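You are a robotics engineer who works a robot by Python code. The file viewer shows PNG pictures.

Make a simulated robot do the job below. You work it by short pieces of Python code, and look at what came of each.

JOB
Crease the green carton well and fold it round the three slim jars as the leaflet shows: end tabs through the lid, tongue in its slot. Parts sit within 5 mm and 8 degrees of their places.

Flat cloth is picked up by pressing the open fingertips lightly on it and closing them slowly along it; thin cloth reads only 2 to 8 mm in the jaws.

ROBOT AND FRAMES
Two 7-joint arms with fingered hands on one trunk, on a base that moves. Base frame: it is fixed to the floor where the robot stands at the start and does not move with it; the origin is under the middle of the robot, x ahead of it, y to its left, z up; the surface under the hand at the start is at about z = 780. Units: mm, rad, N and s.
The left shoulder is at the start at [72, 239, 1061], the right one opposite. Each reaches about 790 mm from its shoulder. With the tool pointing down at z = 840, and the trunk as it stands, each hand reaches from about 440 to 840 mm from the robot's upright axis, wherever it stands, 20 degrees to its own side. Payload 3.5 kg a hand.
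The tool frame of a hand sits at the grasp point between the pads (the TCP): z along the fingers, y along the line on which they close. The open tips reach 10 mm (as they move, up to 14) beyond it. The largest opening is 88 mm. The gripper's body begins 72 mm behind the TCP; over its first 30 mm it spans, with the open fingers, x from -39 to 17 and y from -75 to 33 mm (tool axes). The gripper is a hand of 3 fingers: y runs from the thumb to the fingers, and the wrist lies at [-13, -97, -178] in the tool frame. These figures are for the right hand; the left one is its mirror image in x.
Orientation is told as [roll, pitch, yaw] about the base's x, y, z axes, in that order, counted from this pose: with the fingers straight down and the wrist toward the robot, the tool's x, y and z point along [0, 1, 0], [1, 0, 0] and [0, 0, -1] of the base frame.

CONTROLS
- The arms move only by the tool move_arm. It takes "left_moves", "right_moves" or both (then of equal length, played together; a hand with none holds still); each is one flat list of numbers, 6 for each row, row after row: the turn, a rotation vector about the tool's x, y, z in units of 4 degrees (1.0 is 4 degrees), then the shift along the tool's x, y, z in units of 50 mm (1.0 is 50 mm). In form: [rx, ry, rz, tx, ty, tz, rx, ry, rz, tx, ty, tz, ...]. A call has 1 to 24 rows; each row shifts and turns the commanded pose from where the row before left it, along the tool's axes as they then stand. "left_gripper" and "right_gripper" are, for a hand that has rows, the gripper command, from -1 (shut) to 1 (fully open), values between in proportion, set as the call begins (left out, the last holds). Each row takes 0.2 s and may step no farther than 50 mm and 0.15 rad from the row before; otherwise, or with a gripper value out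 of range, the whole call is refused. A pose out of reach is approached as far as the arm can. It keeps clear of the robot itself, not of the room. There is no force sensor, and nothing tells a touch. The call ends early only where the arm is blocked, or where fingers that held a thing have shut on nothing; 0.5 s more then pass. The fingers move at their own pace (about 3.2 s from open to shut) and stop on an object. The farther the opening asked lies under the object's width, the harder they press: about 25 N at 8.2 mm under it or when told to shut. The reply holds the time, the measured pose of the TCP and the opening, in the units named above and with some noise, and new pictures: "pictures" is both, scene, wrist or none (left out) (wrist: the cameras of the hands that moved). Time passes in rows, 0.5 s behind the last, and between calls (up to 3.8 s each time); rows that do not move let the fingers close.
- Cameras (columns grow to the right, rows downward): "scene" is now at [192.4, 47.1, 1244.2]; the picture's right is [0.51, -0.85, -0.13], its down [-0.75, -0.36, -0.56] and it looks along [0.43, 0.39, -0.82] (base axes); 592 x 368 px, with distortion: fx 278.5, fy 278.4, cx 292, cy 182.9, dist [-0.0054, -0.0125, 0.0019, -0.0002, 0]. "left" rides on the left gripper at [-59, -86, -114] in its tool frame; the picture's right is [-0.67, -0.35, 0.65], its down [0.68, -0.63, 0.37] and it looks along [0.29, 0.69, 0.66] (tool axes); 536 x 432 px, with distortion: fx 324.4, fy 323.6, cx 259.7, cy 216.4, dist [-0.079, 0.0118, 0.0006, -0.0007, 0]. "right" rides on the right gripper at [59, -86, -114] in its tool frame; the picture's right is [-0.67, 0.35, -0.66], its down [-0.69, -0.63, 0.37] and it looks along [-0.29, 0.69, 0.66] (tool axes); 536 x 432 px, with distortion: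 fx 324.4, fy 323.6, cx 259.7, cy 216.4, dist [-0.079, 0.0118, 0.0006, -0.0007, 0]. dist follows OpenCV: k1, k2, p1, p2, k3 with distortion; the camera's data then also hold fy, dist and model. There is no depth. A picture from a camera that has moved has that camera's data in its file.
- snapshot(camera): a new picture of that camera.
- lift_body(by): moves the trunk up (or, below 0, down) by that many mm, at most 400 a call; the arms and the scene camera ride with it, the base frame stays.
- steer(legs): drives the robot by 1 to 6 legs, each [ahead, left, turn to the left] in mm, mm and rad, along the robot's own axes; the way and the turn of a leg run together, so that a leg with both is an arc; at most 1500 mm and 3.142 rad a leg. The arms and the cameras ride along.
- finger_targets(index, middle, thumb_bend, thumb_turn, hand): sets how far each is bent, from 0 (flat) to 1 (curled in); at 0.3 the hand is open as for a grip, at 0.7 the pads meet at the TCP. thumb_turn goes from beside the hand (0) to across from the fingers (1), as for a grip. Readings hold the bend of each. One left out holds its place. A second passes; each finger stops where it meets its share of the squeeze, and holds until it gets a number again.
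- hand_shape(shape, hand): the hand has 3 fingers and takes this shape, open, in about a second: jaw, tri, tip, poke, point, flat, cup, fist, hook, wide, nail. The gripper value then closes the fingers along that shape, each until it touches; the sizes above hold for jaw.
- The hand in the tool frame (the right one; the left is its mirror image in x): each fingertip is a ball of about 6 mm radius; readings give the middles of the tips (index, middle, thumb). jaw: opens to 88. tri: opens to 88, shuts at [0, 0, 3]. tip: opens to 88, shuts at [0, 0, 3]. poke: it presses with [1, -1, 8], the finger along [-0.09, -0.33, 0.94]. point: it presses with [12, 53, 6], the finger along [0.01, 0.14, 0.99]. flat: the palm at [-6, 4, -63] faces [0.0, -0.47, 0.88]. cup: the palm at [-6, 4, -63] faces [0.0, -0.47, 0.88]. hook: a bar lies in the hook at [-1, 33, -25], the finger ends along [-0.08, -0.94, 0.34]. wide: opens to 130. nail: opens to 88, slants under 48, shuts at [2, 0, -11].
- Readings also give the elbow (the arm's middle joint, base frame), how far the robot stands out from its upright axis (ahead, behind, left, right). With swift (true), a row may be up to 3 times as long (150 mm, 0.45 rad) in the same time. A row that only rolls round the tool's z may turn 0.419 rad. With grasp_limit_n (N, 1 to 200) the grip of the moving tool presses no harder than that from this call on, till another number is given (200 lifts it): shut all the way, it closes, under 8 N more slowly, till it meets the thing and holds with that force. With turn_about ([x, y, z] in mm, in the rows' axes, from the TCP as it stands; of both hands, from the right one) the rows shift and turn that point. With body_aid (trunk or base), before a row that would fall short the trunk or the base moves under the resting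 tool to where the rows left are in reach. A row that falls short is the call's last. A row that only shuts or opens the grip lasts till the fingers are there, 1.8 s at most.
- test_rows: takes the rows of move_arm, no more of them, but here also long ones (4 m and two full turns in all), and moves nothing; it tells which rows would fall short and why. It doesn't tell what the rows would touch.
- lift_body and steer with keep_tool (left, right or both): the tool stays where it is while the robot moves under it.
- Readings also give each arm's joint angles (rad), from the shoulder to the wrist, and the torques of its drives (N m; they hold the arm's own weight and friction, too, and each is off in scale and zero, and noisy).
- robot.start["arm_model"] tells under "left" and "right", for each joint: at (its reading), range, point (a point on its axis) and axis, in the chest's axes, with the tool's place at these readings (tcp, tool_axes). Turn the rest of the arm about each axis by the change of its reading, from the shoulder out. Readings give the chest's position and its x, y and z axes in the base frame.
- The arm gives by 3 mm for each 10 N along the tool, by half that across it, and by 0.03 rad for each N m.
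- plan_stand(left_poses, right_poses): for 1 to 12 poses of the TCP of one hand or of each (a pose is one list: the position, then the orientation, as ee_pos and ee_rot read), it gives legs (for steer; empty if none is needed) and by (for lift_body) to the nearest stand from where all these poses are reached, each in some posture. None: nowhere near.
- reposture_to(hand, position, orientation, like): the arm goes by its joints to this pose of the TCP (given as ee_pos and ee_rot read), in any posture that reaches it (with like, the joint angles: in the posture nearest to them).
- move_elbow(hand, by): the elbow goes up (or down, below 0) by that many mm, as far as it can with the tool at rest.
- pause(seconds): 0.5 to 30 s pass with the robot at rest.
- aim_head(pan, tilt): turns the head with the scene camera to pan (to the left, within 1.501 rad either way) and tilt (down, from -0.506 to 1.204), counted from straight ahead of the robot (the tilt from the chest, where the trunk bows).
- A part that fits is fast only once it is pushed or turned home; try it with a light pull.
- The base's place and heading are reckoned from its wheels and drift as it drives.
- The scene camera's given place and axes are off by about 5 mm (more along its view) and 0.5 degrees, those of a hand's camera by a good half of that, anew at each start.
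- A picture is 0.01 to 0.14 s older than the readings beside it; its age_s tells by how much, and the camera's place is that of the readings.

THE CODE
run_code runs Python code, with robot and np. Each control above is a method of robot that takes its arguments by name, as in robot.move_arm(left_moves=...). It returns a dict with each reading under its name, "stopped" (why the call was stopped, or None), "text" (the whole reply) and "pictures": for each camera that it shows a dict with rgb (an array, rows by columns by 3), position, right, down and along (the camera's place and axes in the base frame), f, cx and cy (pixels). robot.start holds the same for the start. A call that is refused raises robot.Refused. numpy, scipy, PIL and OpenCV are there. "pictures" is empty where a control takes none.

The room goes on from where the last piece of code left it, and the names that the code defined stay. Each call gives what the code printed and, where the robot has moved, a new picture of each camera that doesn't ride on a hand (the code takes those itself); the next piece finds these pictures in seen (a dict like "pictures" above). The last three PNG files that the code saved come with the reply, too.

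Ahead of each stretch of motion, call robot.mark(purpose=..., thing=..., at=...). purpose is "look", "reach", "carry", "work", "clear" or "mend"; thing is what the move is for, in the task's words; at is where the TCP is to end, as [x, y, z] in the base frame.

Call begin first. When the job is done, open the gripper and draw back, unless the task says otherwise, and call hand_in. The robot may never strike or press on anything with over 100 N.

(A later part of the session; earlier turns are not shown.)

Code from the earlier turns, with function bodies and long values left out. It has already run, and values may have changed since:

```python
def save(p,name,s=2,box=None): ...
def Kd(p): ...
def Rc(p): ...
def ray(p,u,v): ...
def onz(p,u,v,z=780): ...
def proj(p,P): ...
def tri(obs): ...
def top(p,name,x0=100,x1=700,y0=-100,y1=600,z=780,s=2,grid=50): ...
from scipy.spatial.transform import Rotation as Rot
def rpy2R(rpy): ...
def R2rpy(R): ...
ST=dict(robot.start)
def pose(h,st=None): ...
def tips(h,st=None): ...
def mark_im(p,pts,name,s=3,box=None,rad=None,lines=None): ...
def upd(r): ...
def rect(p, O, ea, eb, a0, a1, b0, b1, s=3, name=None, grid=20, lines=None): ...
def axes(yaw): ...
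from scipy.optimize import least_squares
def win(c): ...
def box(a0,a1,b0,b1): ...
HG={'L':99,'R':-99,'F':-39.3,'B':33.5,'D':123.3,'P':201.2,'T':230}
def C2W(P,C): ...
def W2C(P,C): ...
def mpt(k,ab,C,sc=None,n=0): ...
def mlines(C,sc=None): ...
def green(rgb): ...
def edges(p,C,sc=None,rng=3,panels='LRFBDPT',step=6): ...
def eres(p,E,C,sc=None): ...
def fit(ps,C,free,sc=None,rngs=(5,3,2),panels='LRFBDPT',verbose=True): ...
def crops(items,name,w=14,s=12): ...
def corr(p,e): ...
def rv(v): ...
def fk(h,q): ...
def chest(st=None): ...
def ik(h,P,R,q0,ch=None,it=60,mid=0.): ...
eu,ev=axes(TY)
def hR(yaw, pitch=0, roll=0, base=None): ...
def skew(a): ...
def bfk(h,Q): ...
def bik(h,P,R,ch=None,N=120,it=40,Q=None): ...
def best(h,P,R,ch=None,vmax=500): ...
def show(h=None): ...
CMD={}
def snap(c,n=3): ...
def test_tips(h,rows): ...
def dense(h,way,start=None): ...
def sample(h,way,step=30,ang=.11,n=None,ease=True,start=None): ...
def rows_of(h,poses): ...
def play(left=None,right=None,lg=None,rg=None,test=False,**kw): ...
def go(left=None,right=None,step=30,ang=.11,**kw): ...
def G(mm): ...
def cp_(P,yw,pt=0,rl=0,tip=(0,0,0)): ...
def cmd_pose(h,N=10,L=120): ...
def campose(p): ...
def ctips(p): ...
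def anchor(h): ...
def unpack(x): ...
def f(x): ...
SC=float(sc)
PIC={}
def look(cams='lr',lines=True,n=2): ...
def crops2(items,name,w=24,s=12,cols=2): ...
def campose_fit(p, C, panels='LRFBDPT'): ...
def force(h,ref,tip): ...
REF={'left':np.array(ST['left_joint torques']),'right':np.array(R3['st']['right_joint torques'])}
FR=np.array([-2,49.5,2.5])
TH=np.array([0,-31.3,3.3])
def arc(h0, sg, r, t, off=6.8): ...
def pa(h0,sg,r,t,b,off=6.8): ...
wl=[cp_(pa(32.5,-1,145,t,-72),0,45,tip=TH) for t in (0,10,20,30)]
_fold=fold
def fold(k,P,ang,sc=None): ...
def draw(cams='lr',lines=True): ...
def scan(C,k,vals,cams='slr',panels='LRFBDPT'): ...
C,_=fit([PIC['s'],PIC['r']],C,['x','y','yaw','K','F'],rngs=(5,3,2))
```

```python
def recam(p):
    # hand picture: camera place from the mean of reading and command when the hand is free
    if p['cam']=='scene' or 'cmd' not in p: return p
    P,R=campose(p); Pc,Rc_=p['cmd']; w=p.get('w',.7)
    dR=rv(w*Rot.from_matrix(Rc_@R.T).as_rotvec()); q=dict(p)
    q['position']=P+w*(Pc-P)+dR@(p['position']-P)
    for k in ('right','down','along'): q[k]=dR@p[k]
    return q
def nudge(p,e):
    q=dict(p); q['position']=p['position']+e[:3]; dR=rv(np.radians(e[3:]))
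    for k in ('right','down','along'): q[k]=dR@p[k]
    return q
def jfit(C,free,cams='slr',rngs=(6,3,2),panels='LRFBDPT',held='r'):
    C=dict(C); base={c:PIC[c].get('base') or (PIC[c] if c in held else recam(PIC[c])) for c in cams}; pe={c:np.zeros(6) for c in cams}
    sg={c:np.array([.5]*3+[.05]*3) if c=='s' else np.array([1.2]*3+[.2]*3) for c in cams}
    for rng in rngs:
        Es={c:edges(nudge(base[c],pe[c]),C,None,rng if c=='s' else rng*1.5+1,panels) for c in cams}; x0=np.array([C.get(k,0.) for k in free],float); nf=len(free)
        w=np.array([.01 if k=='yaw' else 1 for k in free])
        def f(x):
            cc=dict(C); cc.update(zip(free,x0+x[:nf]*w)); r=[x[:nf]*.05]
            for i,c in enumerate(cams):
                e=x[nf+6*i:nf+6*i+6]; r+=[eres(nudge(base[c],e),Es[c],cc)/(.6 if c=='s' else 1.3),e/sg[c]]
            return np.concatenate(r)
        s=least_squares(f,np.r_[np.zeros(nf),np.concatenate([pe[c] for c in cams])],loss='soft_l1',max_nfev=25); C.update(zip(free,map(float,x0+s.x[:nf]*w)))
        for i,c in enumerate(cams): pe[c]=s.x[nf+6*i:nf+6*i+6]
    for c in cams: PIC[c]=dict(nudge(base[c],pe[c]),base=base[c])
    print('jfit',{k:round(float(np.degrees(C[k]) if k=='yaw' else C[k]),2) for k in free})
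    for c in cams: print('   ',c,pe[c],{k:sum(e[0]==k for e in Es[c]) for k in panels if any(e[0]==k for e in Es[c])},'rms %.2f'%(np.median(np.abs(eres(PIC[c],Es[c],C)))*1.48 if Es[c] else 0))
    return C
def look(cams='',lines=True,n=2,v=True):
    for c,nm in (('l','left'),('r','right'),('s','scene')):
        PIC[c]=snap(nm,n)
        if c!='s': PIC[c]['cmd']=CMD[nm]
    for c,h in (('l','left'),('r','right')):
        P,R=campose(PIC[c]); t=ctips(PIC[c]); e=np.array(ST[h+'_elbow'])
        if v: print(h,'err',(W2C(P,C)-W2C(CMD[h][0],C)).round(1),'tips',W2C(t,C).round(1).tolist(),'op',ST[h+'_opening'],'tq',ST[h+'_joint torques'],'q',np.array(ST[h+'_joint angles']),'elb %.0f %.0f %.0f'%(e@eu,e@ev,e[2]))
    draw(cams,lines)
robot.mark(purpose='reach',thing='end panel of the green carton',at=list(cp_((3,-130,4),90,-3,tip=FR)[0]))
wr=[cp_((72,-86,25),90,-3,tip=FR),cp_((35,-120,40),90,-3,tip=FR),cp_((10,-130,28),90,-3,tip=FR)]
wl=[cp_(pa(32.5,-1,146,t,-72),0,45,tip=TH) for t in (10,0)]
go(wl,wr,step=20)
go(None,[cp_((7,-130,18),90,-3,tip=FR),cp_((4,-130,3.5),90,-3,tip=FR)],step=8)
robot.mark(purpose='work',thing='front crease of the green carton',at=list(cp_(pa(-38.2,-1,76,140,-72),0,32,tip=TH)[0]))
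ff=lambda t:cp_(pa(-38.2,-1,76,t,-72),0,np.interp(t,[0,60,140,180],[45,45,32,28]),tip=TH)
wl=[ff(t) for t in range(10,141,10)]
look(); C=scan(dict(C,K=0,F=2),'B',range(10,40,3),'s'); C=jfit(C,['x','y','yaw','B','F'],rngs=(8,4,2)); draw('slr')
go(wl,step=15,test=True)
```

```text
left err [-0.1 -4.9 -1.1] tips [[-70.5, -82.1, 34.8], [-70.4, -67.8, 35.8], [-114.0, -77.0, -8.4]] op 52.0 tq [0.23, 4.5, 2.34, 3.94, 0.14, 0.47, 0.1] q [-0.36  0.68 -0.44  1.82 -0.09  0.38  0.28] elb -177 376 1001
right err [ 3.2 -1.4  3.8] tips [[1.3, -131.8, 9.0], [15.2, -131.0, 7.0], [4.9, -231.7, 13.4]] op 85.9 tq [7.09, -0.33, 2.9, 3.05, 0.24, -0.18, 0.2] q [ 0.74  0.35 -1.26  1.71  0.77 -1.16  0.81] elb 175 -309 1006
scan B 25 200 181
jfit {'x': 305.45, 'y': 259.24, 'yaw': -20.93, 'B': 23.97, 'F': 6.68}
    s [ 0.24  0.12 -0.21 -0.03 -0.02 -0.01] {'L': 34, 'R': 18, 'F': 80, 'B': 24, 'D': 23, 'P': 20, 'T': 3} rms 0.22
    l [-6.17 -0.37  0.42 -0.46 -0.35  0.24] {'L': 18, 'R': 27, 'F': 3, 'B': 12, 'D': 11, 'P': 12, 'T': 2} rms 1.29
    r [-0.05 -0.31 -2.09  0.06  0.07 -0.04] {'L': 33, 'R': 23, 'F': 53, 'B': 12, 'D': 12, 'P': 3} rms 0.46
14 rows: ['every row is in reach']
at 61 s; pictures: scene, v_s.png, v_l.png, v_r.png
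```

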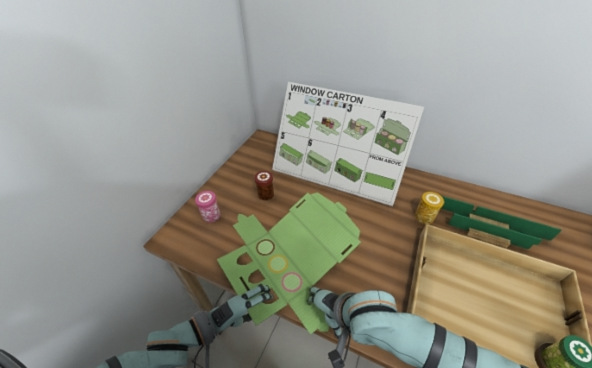

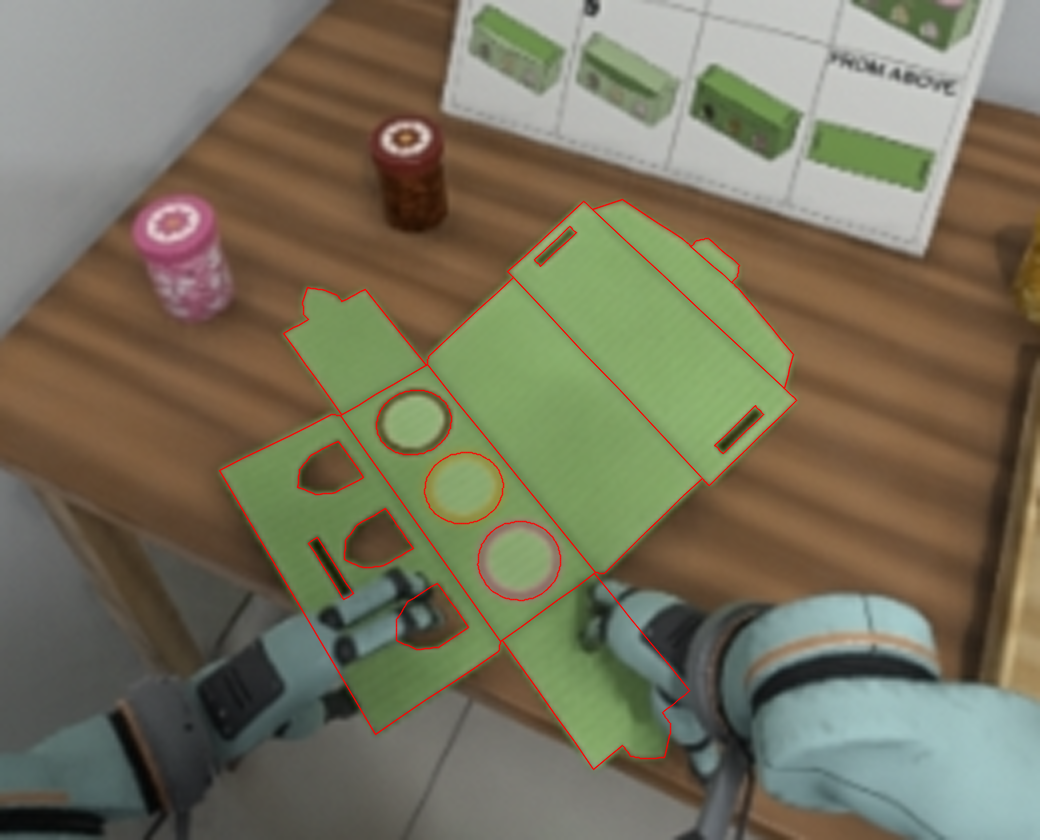

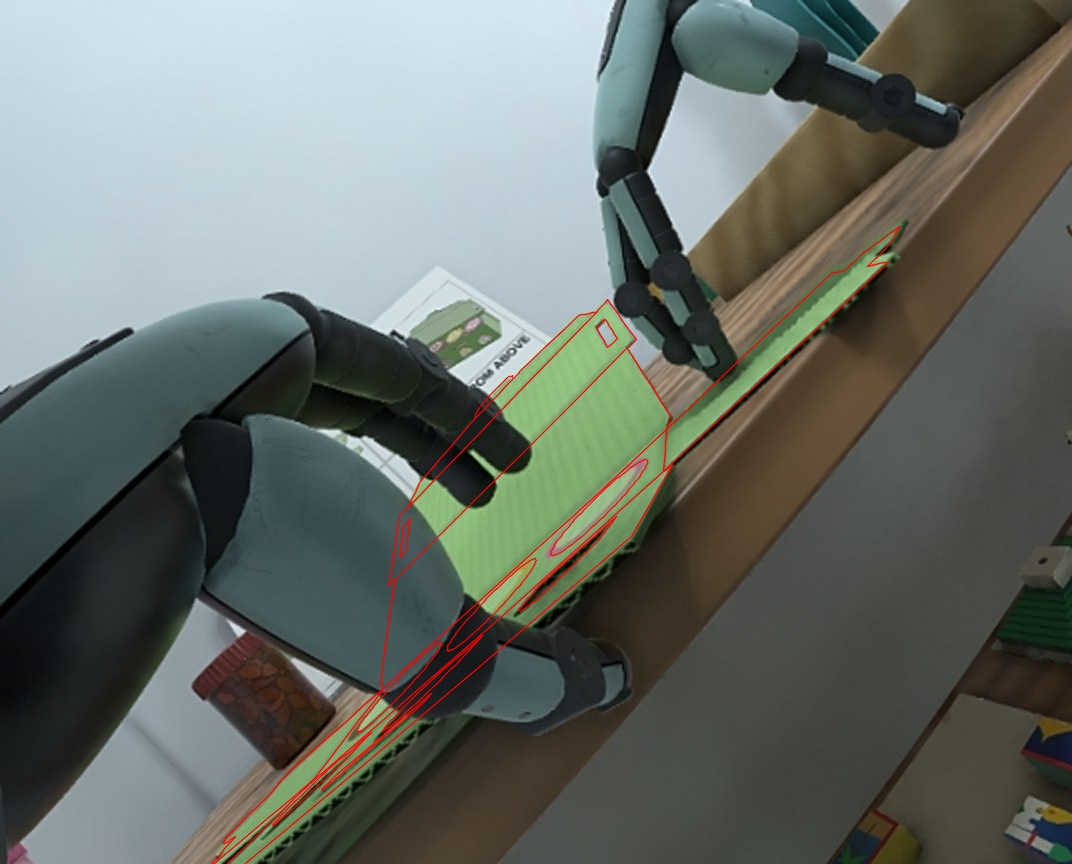

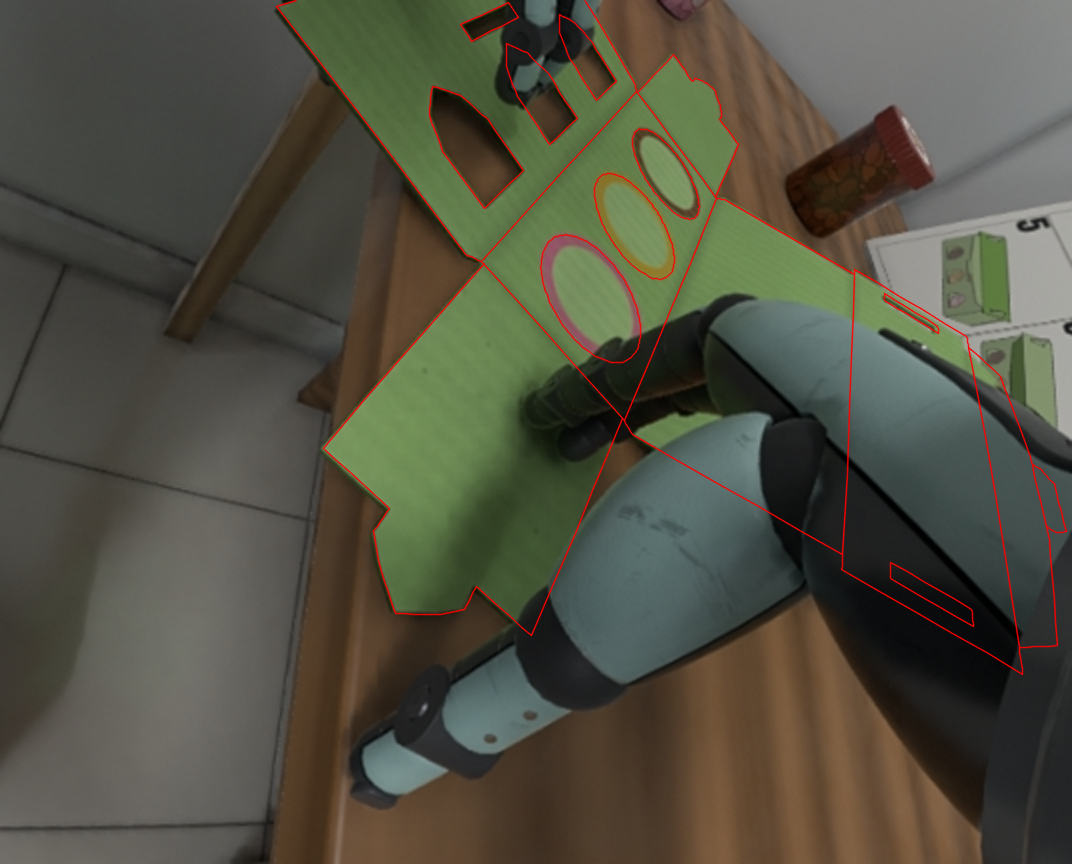

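```python
wl=[ff(t) for t in range(10,141,10)]
go(wl,step=18); look()
C=jfit(dict(C,F=140),['x','y','yaw','B','F'],'sr',rngs=(8,4,2)); mark_im(PIC['r'],[],'a.png',2,lines=mlines(C))
go([ff(t) for t in range(130,69,-10)],step=20); look()
C=scan(C,'F',range(60,125,3),'sr','F'); C=jfit(C,['x','y','yaw','B','F'],'sr'); draw('lr')
```

```text
left err [-4.7 -3.   7.7] tips [[62.8, -80.5, 93.3], [63.2, -66.2, 94.3], [11.9, -72.3, 64.4]] op 46.6 tq [1.78, 3.01, -1.32, -0.92, 0.36, -0.67, 0.11] q [ 0.11  0.73 -0.62  1.99  0.26 -0.47  0.62] elb -38 398 993
right err [ 0.4 -0.6  2.3] tips [[-1.2, -128.9, 7.7], [12.5, -125.9, 5.8], [2.5, -228.8, 11.8]] op 86.3 tq [7.11, -1.66, 1.95, 3.77, 0.54, -0.16, 0.16] q [ 0.73  0.35 -1.26  1.71  0.77 -1.16  0.81] elb 173 -313 1005
jfit {'x': 304.47, 'y': 245.4, 'yaw': -21.58, 'B': 25.76, 'F': 130.37}
    s [-0.01  0.04  0.01  0.01 -0.   -0.01] {'L': 9, 'R': 7, 'F': 12, 'B': 8} rms 1.21
    r [ 0.09 -0.2  -0.03 -0.05  0.11  0.13] {'L': 4, 'R': 5, 'F': 12, 'P': 1} rms 1.85
left err [-0.1 -2.5 -0.5] tips [[-26.4, -79.8, 110.1], [-26.3, -65.5, 111.1], [-71.1, -73.8, 67.4]] op 52.1 tq [0.63, 4.59, 2.92, 4.44, -0.01, 0.44, 0.06] q [-0.28  0.74 -0.45  2.1   0.   -0.02  0.47] elb -154 394 1003
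right err [1.4 1.1 3.4] tips [[-3.0, -113.9, 8.9], [10.2, -111.9, 7.3], [2.0, -213.8, 12.8]] op 86.3 tq [6.36, 0.0, 1.67, 1.99, 0.34, -0.54, 0.12] q [ 0.73  0.35 -1.26  1.71  0.77 -1.16  0.81] elb 174 -310 1007
scan F 96 64 41
jfit {'x': 309.43, 'y': 243.92, 'yaw': -22.69, 'B': 11.11, 'F': 94.3}
    s [-0.1   0.08  0.26  0.03 -0.01  0.01] {'L': 4, 'R': 7, 'F': 46, 'B': 12, 'D': 12, 'P': 1} rms 1.51
    r [ 0.61 -0.49  0.16  0.19  0.16 -0.13] {'L': 3, 'R': 7, 'F': 55} rms 0.95
at 65 s; pictures: scene, a.png, v_l.png, v_r.png
```

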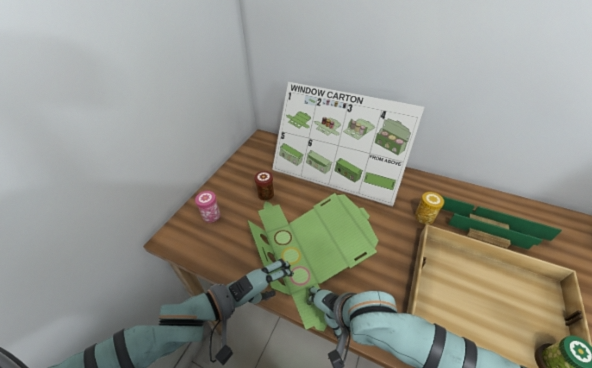

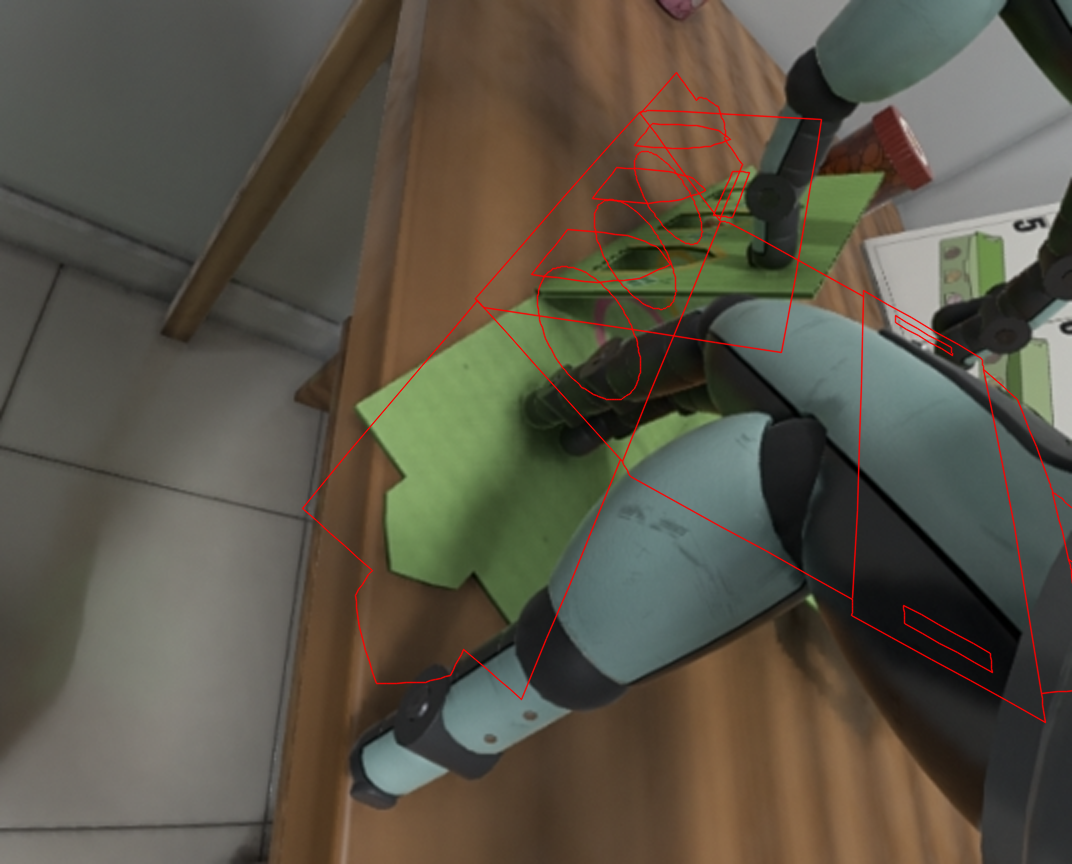

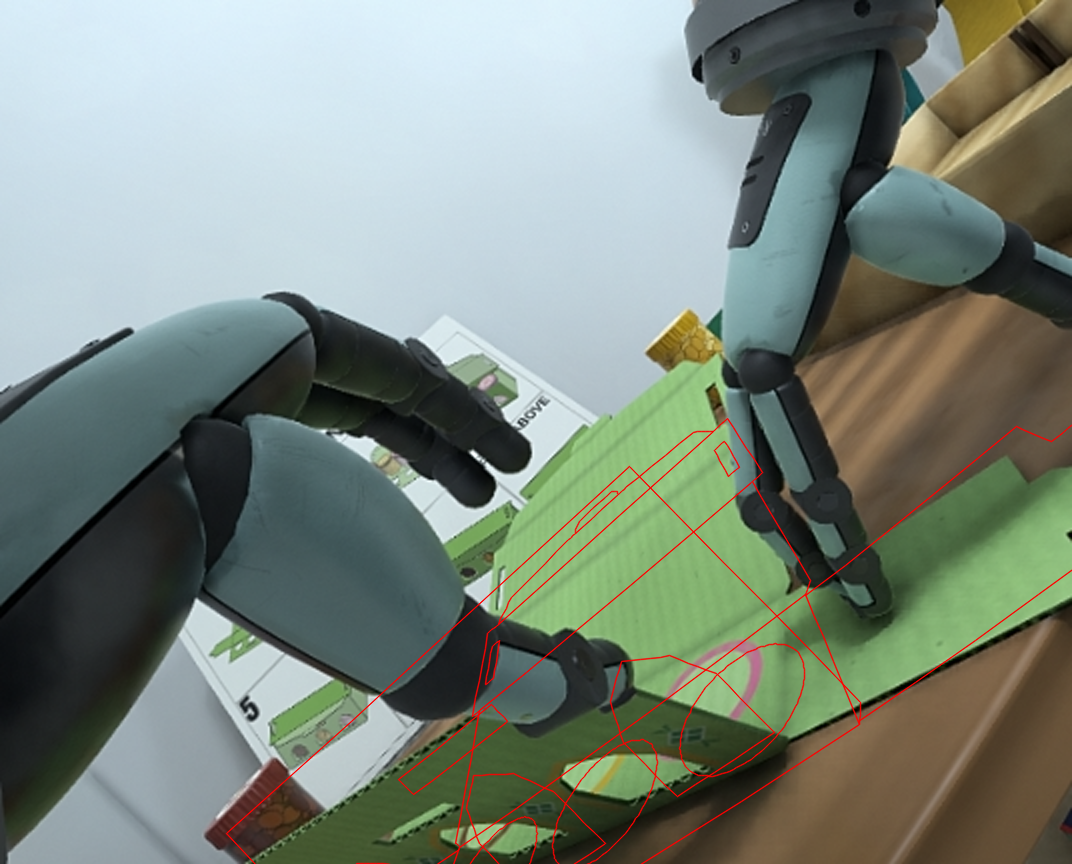

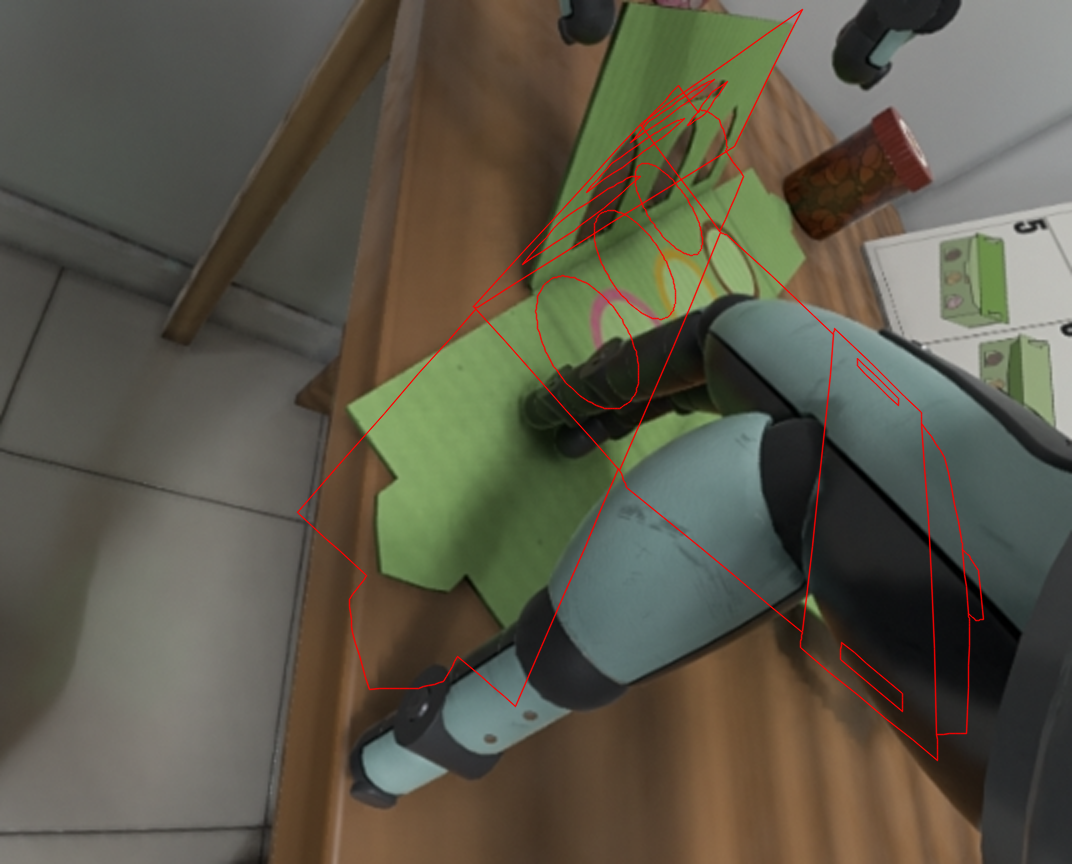

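```python
def pfit(C,free,obs):
    x0=np.array([C.get(k,0.) for k in free]); w=np.array([.01 if k=='yaw' else 1 for k in free])
    def f(x):
        c=dict(C); c.update(zip(free,x0+x*w)); return np.concatenate([proj(p,mpt(k,ab,c))[0]-uv for p,k,ab,uv in obs]+[x*.003])
    s=least_squares(f,np.zeros(len(free))); c=dict(C); c.update(zip(free,map(float,x0+s.x*w)))
    print('pfit',{k:round(float(np.degrees(c[k]) if k=='yaw' else c[k]),2) for k in free},s.fun[:-len(free)].round(1)); return c
h2=lambda u,v:np.array([u/2-.25,v/2-.25])
p=PIC['r']['base']
C=pfit(dict(C,B=24),['x','y','yaw','F'],[(p,'R',(-38.3,-188),h2(348,406)),(p,'R',(-17.6,-188),h2(396,476)),(p,'R',(12,-188),h2(466,576)),(p,'L',(32.7,188),h2(805,257)),(p,'L',(-38.3,188),h2(751,168)),(p,'F',(-128.7,103.3),h2(795,22)),(p,'F',(-128.7,-103.3),h2(629,3))])
C=jfit(C,['x','y','yaw','B','F'],'sr'); draw('sr')
c2=pfit(dict(C,F=125),['x','y','yaw','F'],[(p,'R',(-38.3,-188),h2(356,408)),(p,'R',(-17.6,-188),h2(404,476)),(p,'R',(12,-188),h2(472,572)),(p,'F',(-128.7,103.3),h2(884,173)),(p,'F',(-128.7,-103.3),h2(813,298)),(p,'F',(-44,-103.3),h2(548,297))])
import os; os.system('cp a.png front140.png')
```

```text
pfit {'x': 343.09, 'y': 247.02, 'yaw': -34.9, 'F': 60.42} [-0.5  0.2  0.3  0.4 -0.2 -1.3 -0.8  0.3 -0.6 -0.2 -1.2  1.2 -0.1  1.1]
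jfit {'x': 343.3, 'y': 244.79, 'yaw': -35.06, 'B': 23.15, 'F': 59.76}
    s [-0.    0.16 -0.25 -0.    0.03  0.  ] {'L': 32, 'R': 19, 'F': 69, 'B': 24, 'D': 22, 'P': 20, 'T': 3} rms 0.22
    r [ 0.01 -1.34 -0.52 -0.18 -0.02 -0.  ] {'L': 31, 'R': 28, 'F': 78, 'B': 1} rms 0.43
pfit {'x': 345.22, 'y': 248.11, 'yaw': -34.85, 'F': 118.86} [ 0.2 -0.4  0.8  0.4  0.9  0.1 -0.1  1.6 -0.1 -0.9 -3.   0.2]
at 65 s; pictures: v_s.png, v_r.png, front140.png
```

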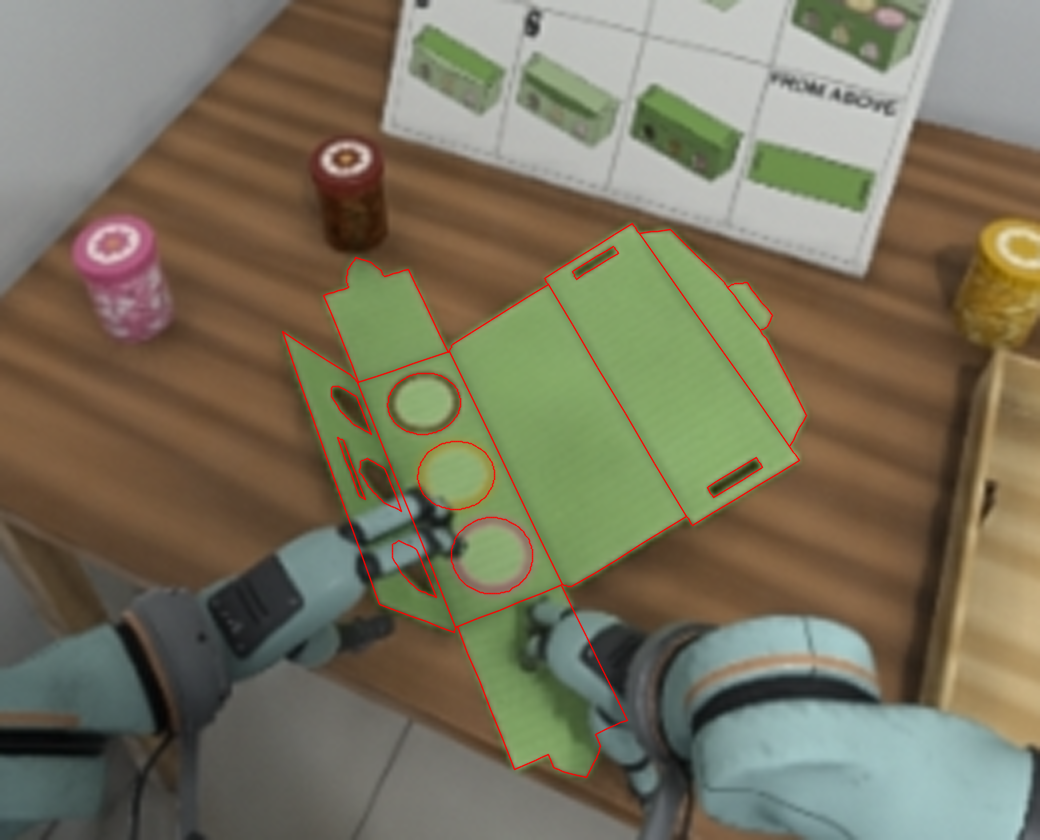

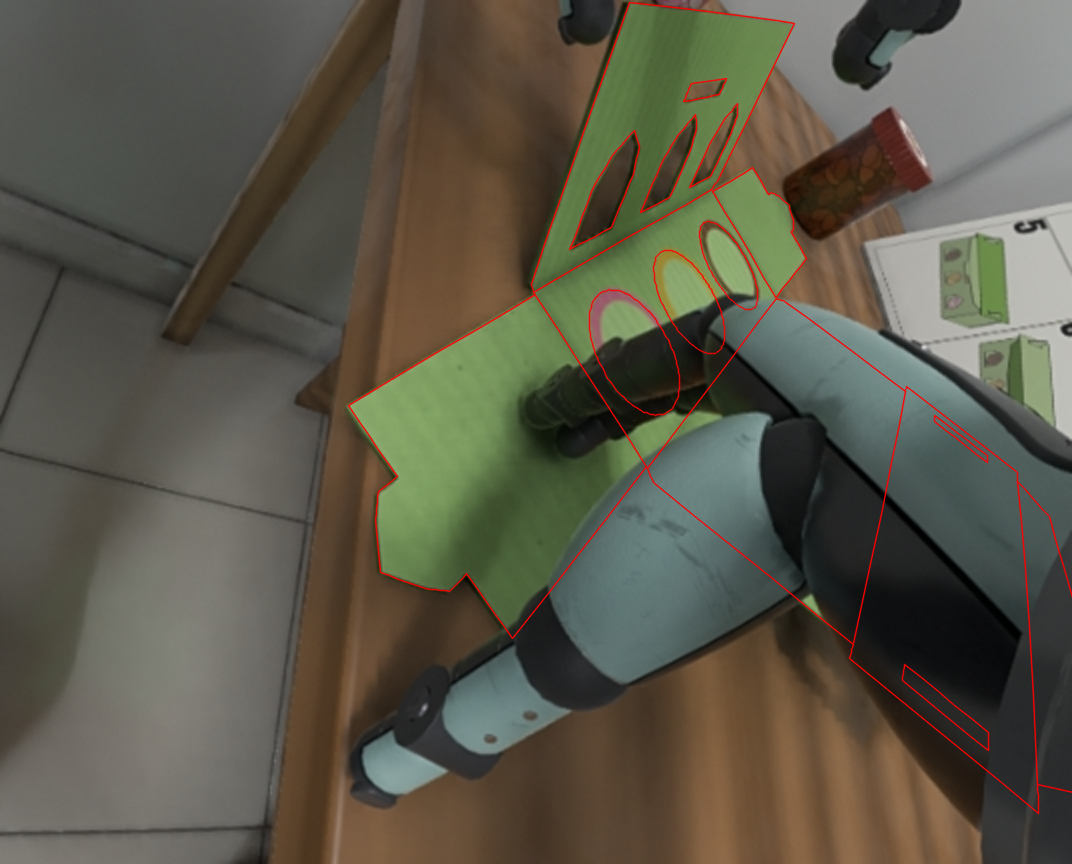

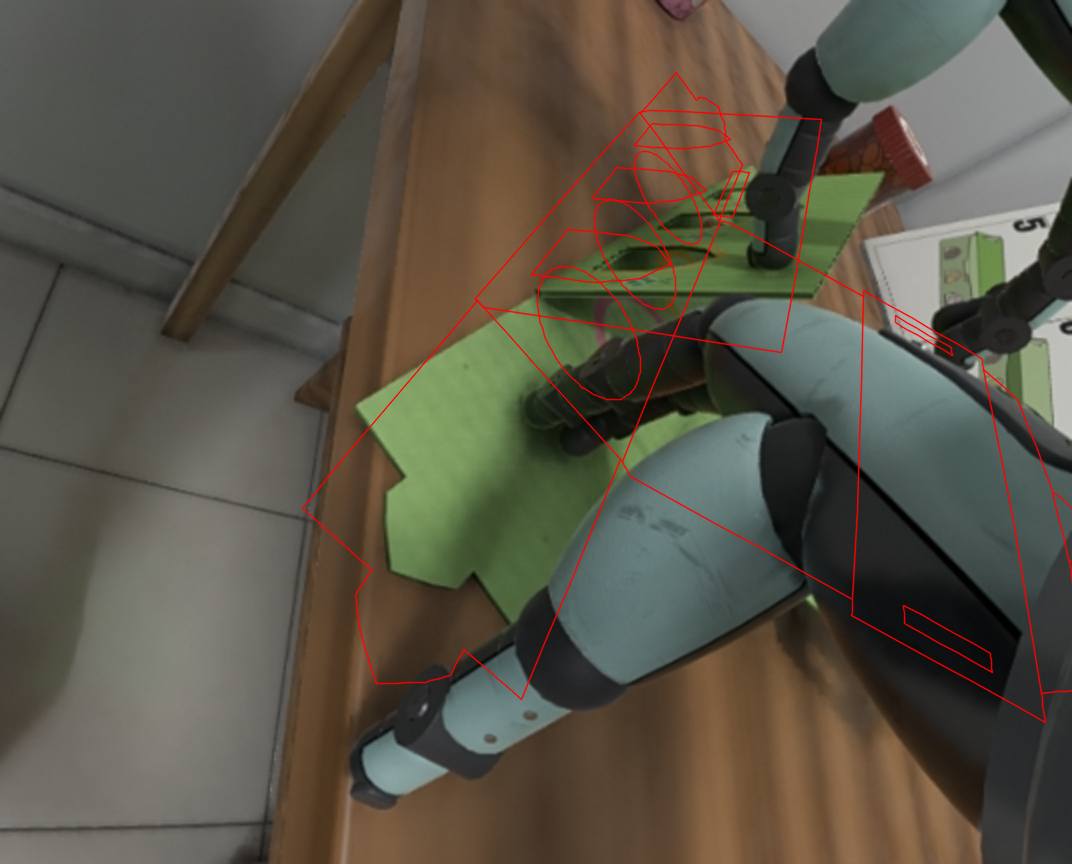

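```python
ff=lambda t:cp_(pa(-38.2,-1,76,t,-74),10,np.interp(t,[0,60,140,180],[45,45,32,28]),tip=TH)
REF['left']=np.array(ST['left_joint torques'])
robot.mark(purpose='work',thing='front crease of the green carton',at=list(ff(113)[0]))
go([ff(t) for t in (65,75,85,95,105,113)],step=16); look(); print('F',force('left',REF['left'],TH),ST['time_s'])
C=jfit(dict(C,F=113),['x','y','yaw','B','F'],'sr',rngs=(6,3,2)); mark_im(PIC['r'],[],'a.png',2,lines=mlines(C))
upd(robot.pause(seconds=6)); print(ST['time_s'],'F',force('left',REF['left'],TH))
go([ff(t) for t in (105,95,85,75,65,55)],step=20); look()
C=scan(C,'F',range(54,110,3),'sr','F'); C=jfit(C,['x','y','yaw','B','F'],'sr'); draw('r')
```

```text
left err [ 2.  -2.1  0.6] tips [[36.5, -72.7, 109.0], [34.2, -58.6, 109.9], [-14.9, -76.6, 73.1]] op 48.8 tq [5.58, 4.75, 3.83, 4.16, 0.05, 0.3, 0.11] q [ 0.1   0.81 -0.63  2.    0.19 -0.28  0.63] elb -41 414 1008
right err [0.6 1.4 3.8] tips [[-9.1, -133.3, 9.3], [3.6, -129.5, 6.3], [19.3, -229.2, 13.1]] op 86.3 tq [6.31, 1.36, 1.89, 1.84, 0.32, -0.63, 0.17] q [ 0.73  0.35 -1.26  1.71  0.77 -1.16  0.81] elb 174 -310 1007
F [-3.81 -1.7   1.93] 67.5
jfit {'x': 342.64, 'y': 244.17, 'yaw': -34.97, 'B': 23.49, 'F': 112.59}
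    s [-0.03  0.18 -0.26 -0.    0.03  0.  ] {'L': 34, 'R': 19, 'F': 15, 'B': 24, 'D': 22, 'P': 20, 'T': 3} rms 0.19
    r [ 0.19 -1.69 -0.83 -0.21  0.    0.07] {'L': 27, 'R': 27, 'F': 42, 'B': 1} rms 0.54
73.5 F [-4.05 -1.94  1.73]
left err [ 0.2 -3.5 -1.1] tips [[-43.8, -75.3, 99.9], [-46.2, -61.2, 100.9], [-87.7, -77.6, 56.0]] op 51.4 tq [1.94, 6.24, 3.44, 3.91, 0.14, 0.28, 0.09] q [-0.2   0.84 -0.47  1.97  0.02  0.16  0.48] elb -123 417 1019
right err [0.8 1.2 3.4] tips [[-9.0, -132.6, 8.9], [3.6, -128.6, 6.9], [19.2, -228.5, 12.8]] op 86.4 tq [6.78, 0.07, 1.9, 1.95, 0.29, -0.56, 0.14] q [ 0.73  0.35 -1.26  1.71  0.77 -1.16  0.81] elb 175 -314 1008
scan F 63 144 45
jfit {'x': 343.14, 'y': 244.07, 'yaw': -35.1, 'B': 23.04, 'F': 62.79}
    s [-0.01  0.16 -0.23  0.    0.03  0.  ] {'L': 32, 'R': 19, 'F': 61, 'B': 24, 'D': 24, 'P': 20, 'T': 3} rms 0.22
    r [ 0.06 -1.22 -0.52 -0.21 -0.02 -0.01] {'L': 31, 'R': 24, 'F': 81, 'B': 1} rms 0.36
at 75 s; pictures: scene, a.png, v_r.png
```

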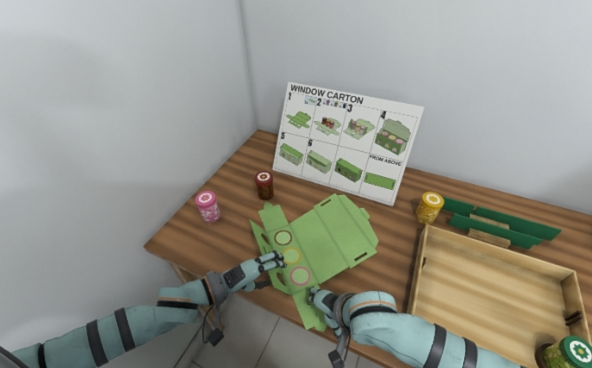

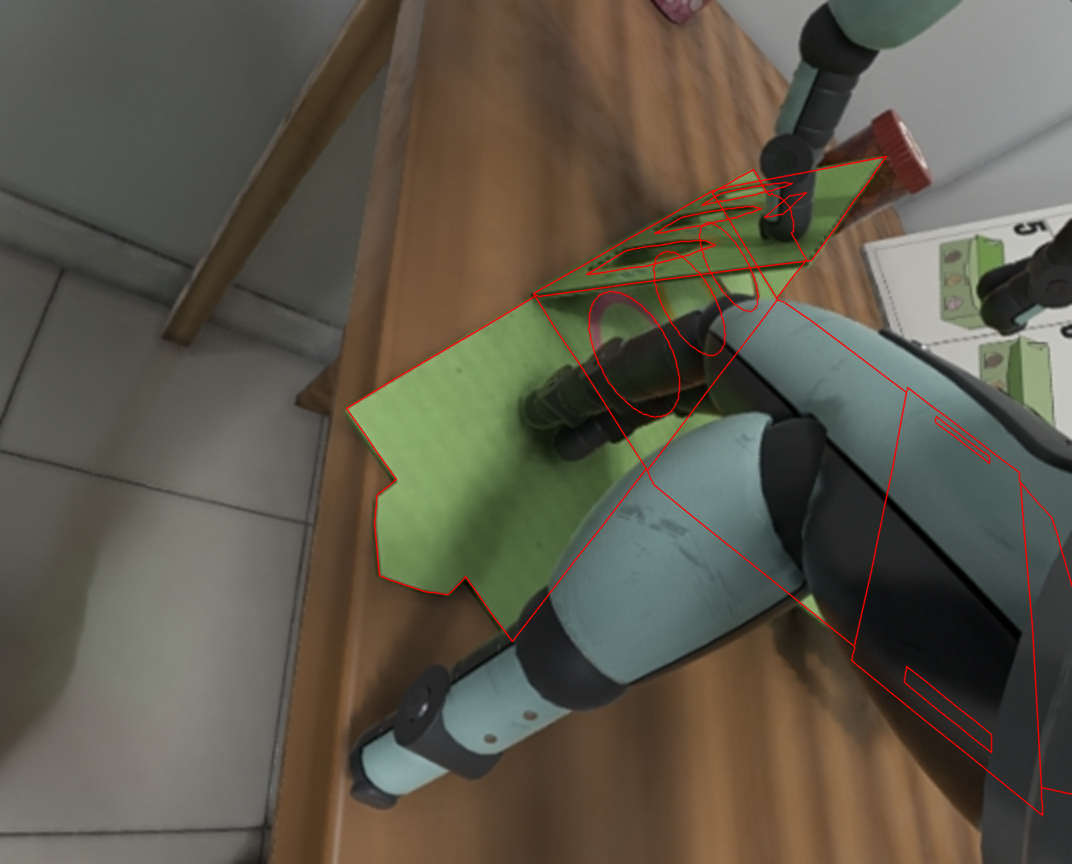

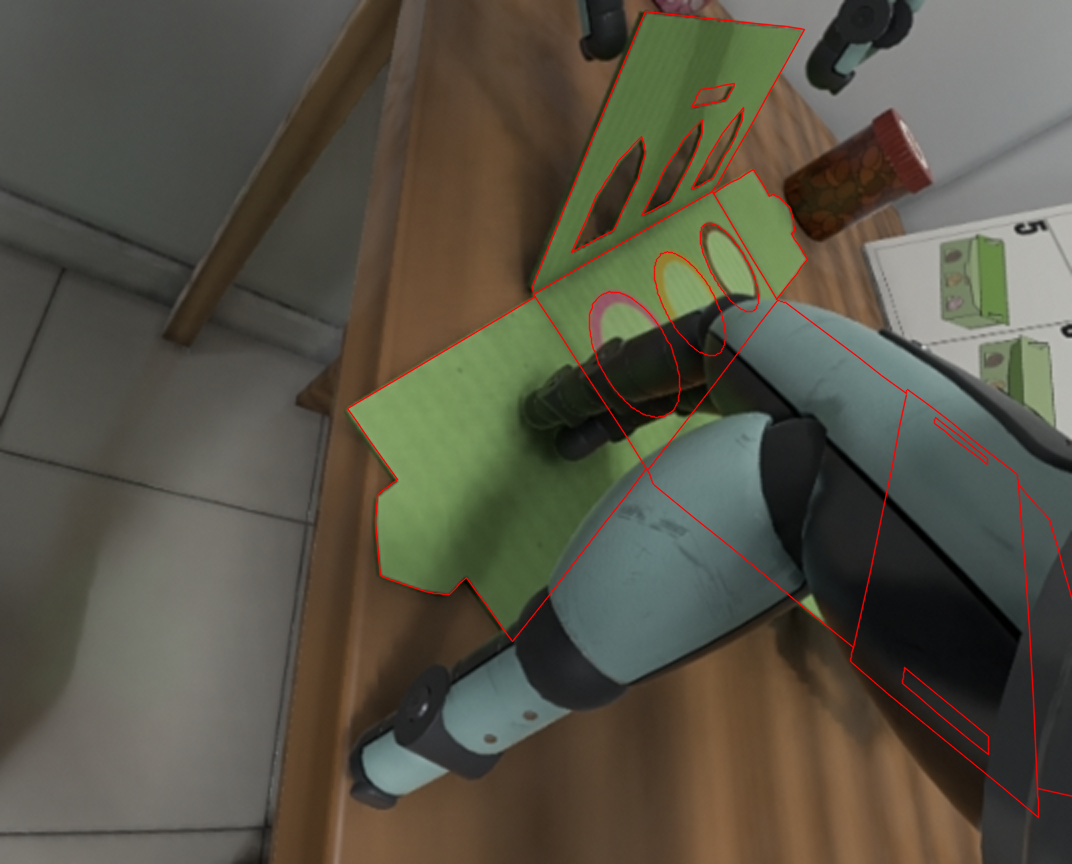

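```python
upd(robot.pause(seconds=0.5)); look(v=False); print(ST['time_s']); C=jfit(C,['x','y','yaw','B','F'],'sr',rngs=(3,2))
go([ff(t) for t in (65,75,85,95,105,111)],step=16); REF['left']=np.array(ST['left_joint torques']); print(REF['left'])
for t in (114,117,120,123,126):
    go([ff(t)],step=5); F_=force('left',REF['left'],TH); look(v=False); print(t,'F',F_,ST['left_joint torques'])
    C=jfit(dict(C,F=t-1),['x','y','yaw','F'],'sr',rngs=(4,2))
    if np.linalg.norm(F_)>3: break
draw('r')
```

```text
75.6
jfit {'x': 342.98, 'y': 244.02, 'yaw': -35.1, 'B': 23.01, 'F': 62.76}
    s [-0.01  0.16 -0.23  0.    0.03  0.  ] {'L': 32, 'R': 19, 'F': 61, 'B': 24, 'D': 24, 'P': 20, 'T': 3} rms 0.24
    r [ 0.08 -1.31 -0.77 -0.19 -0.03  0.01] {'L': 31, 'R': 25, 'F': 78, 'B': 1} rms 0.37
[5.65 4.41 3.64 4.16 0.09 0.34 0.12]
114 F [ 1.18 -0.63 -0.25] [5.36, 5.08, 3.85, 3.81, 0.01, 0.2, 0.08]
jfit {'x': 342.63, 'y': 243.76, 'yaw': -35.05, 'F': 114.67}
    s [-0.06  0.18 -0.28 -0.    0.03  0.  ] {'L': 34, 'R': 19, 'F': 14, 'B': 24, 'D': 24, 'P': 20, 'T': 3} rms 0.23
    r [ 0.38 -1.6  -1.22 -0.08  0.05  0.05] {'L': 23, 'R': 24, 'F': 42, 'B': 1} rms 0.50
117 F [ 0.95 -0.2   0.35] [5.61, 5.21, 3.52, 3.74, 0.07, 0.19, 0.11]
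jfit {'x': 342.84, 'y': 243.51, 'yaw': -35.02, 'F': 116.7}
    s [ 0.05  0.15 -0.26 -0.01  0.03  0.  ] {'L': 34, 'R': 19, 'F': 15, 'B': 24, 'D': 23, 'P': 20, 'T': 3} rms 0.23
    r [-0.3  -1.18  0.05 -0.05 -0.03  0.04] {'L': 21, 'R': 24, 'F': 45, 'B': 1} rms 0.65
120 F [-2.85 -0.67  2.47] [5.99, 4.7, 3.23, 3.35, 0.05, 0.25, 0.09]
jfit {'x': 343.11, 'y': 243.54, 'yaw': -35.2, 'F': 117.96}
    s [-0.07  0.2  -0.21 -0.    0.03  0.  ] {'L': 34, 'R': 19, 'F': 14, 'B': 24, 'D': 24, 'P': 20, 'T': 3} rms 0.22
    r [ 0.4  -2.31  0.7   0.05  0.01  0.03] {'L': 17, 'R': 24, 'F': 48, 'B': 1} rms 0.52
at 80 s; pictures: scene, v_r.png
```

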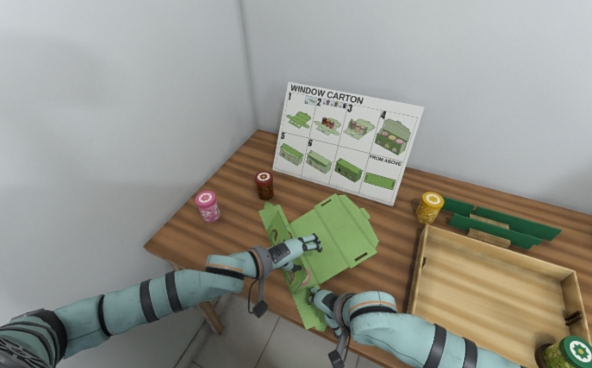

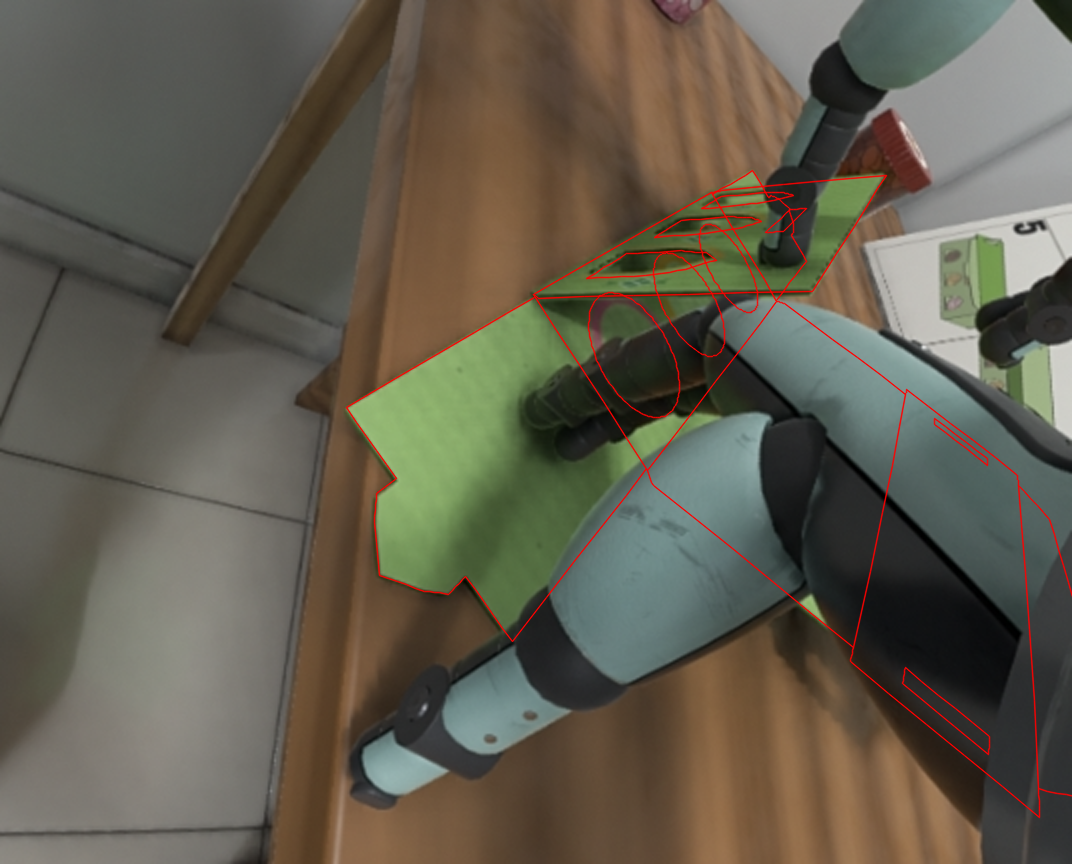

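```python
upd(robot.pause(seconds=30)); print(ST['time_s'])
go([ff(t) for t in (110,100,90,80,70,58)],step=20); look()
C=scan(C,'F',range(57,110,3),'sr','F'); C=jfit(C,['x','y','yaw','B','F'],'sr'); draw('r')
```

```text
110.2
left err [ 0.9 -1.8  0.3] tips [[-40.0, -73.5, 103.8], [-42.4, -59.4, 104.8], [-84.6, -76.1, 59.9]] op 49.7 tq [2.46, 5.37, 3.28, 3.75, 0.14, 0.29, 0.09] q [-0.18  0.84 -0.48  1.97  0.02  0.15  0.48] elb -120 419 1021
right err [0.9 0.9 1.9] tips [[-8.9, -132.6, 7.3], [3.9, -129.3, 6.0], [19.5, -228.5, 11.3]] op 86.5 tq [6.87, -0.93, 1.88, 1.76, 0.37, -0.44, 0.13] q [ 0.73  0.35 -1.26  1.71  0.77 -1.16  0.81] elb 174 -313 1008
scan F 69 89 45
jfit {'x': 348.37, 'y': 239.89, 'yaw': -37.83, 'B': 23.25, 'F': 67.8}
    s [-0.04  0.18 -0.2   0.01  0.03  0.  ] {'L': 31, 'R': 19, 'F': 48, 'B': 24, 'D': 22, 'P': 20, 'T': 3} rms 0.16
    r [ 0.23 -1.8   0.48 -0.09 -0.14  0.06] {'L': 26, 'R': 24, 'F': 81, 'B': 1} rms 0.37
at 112 s; pictures: scene, v_r.png
```

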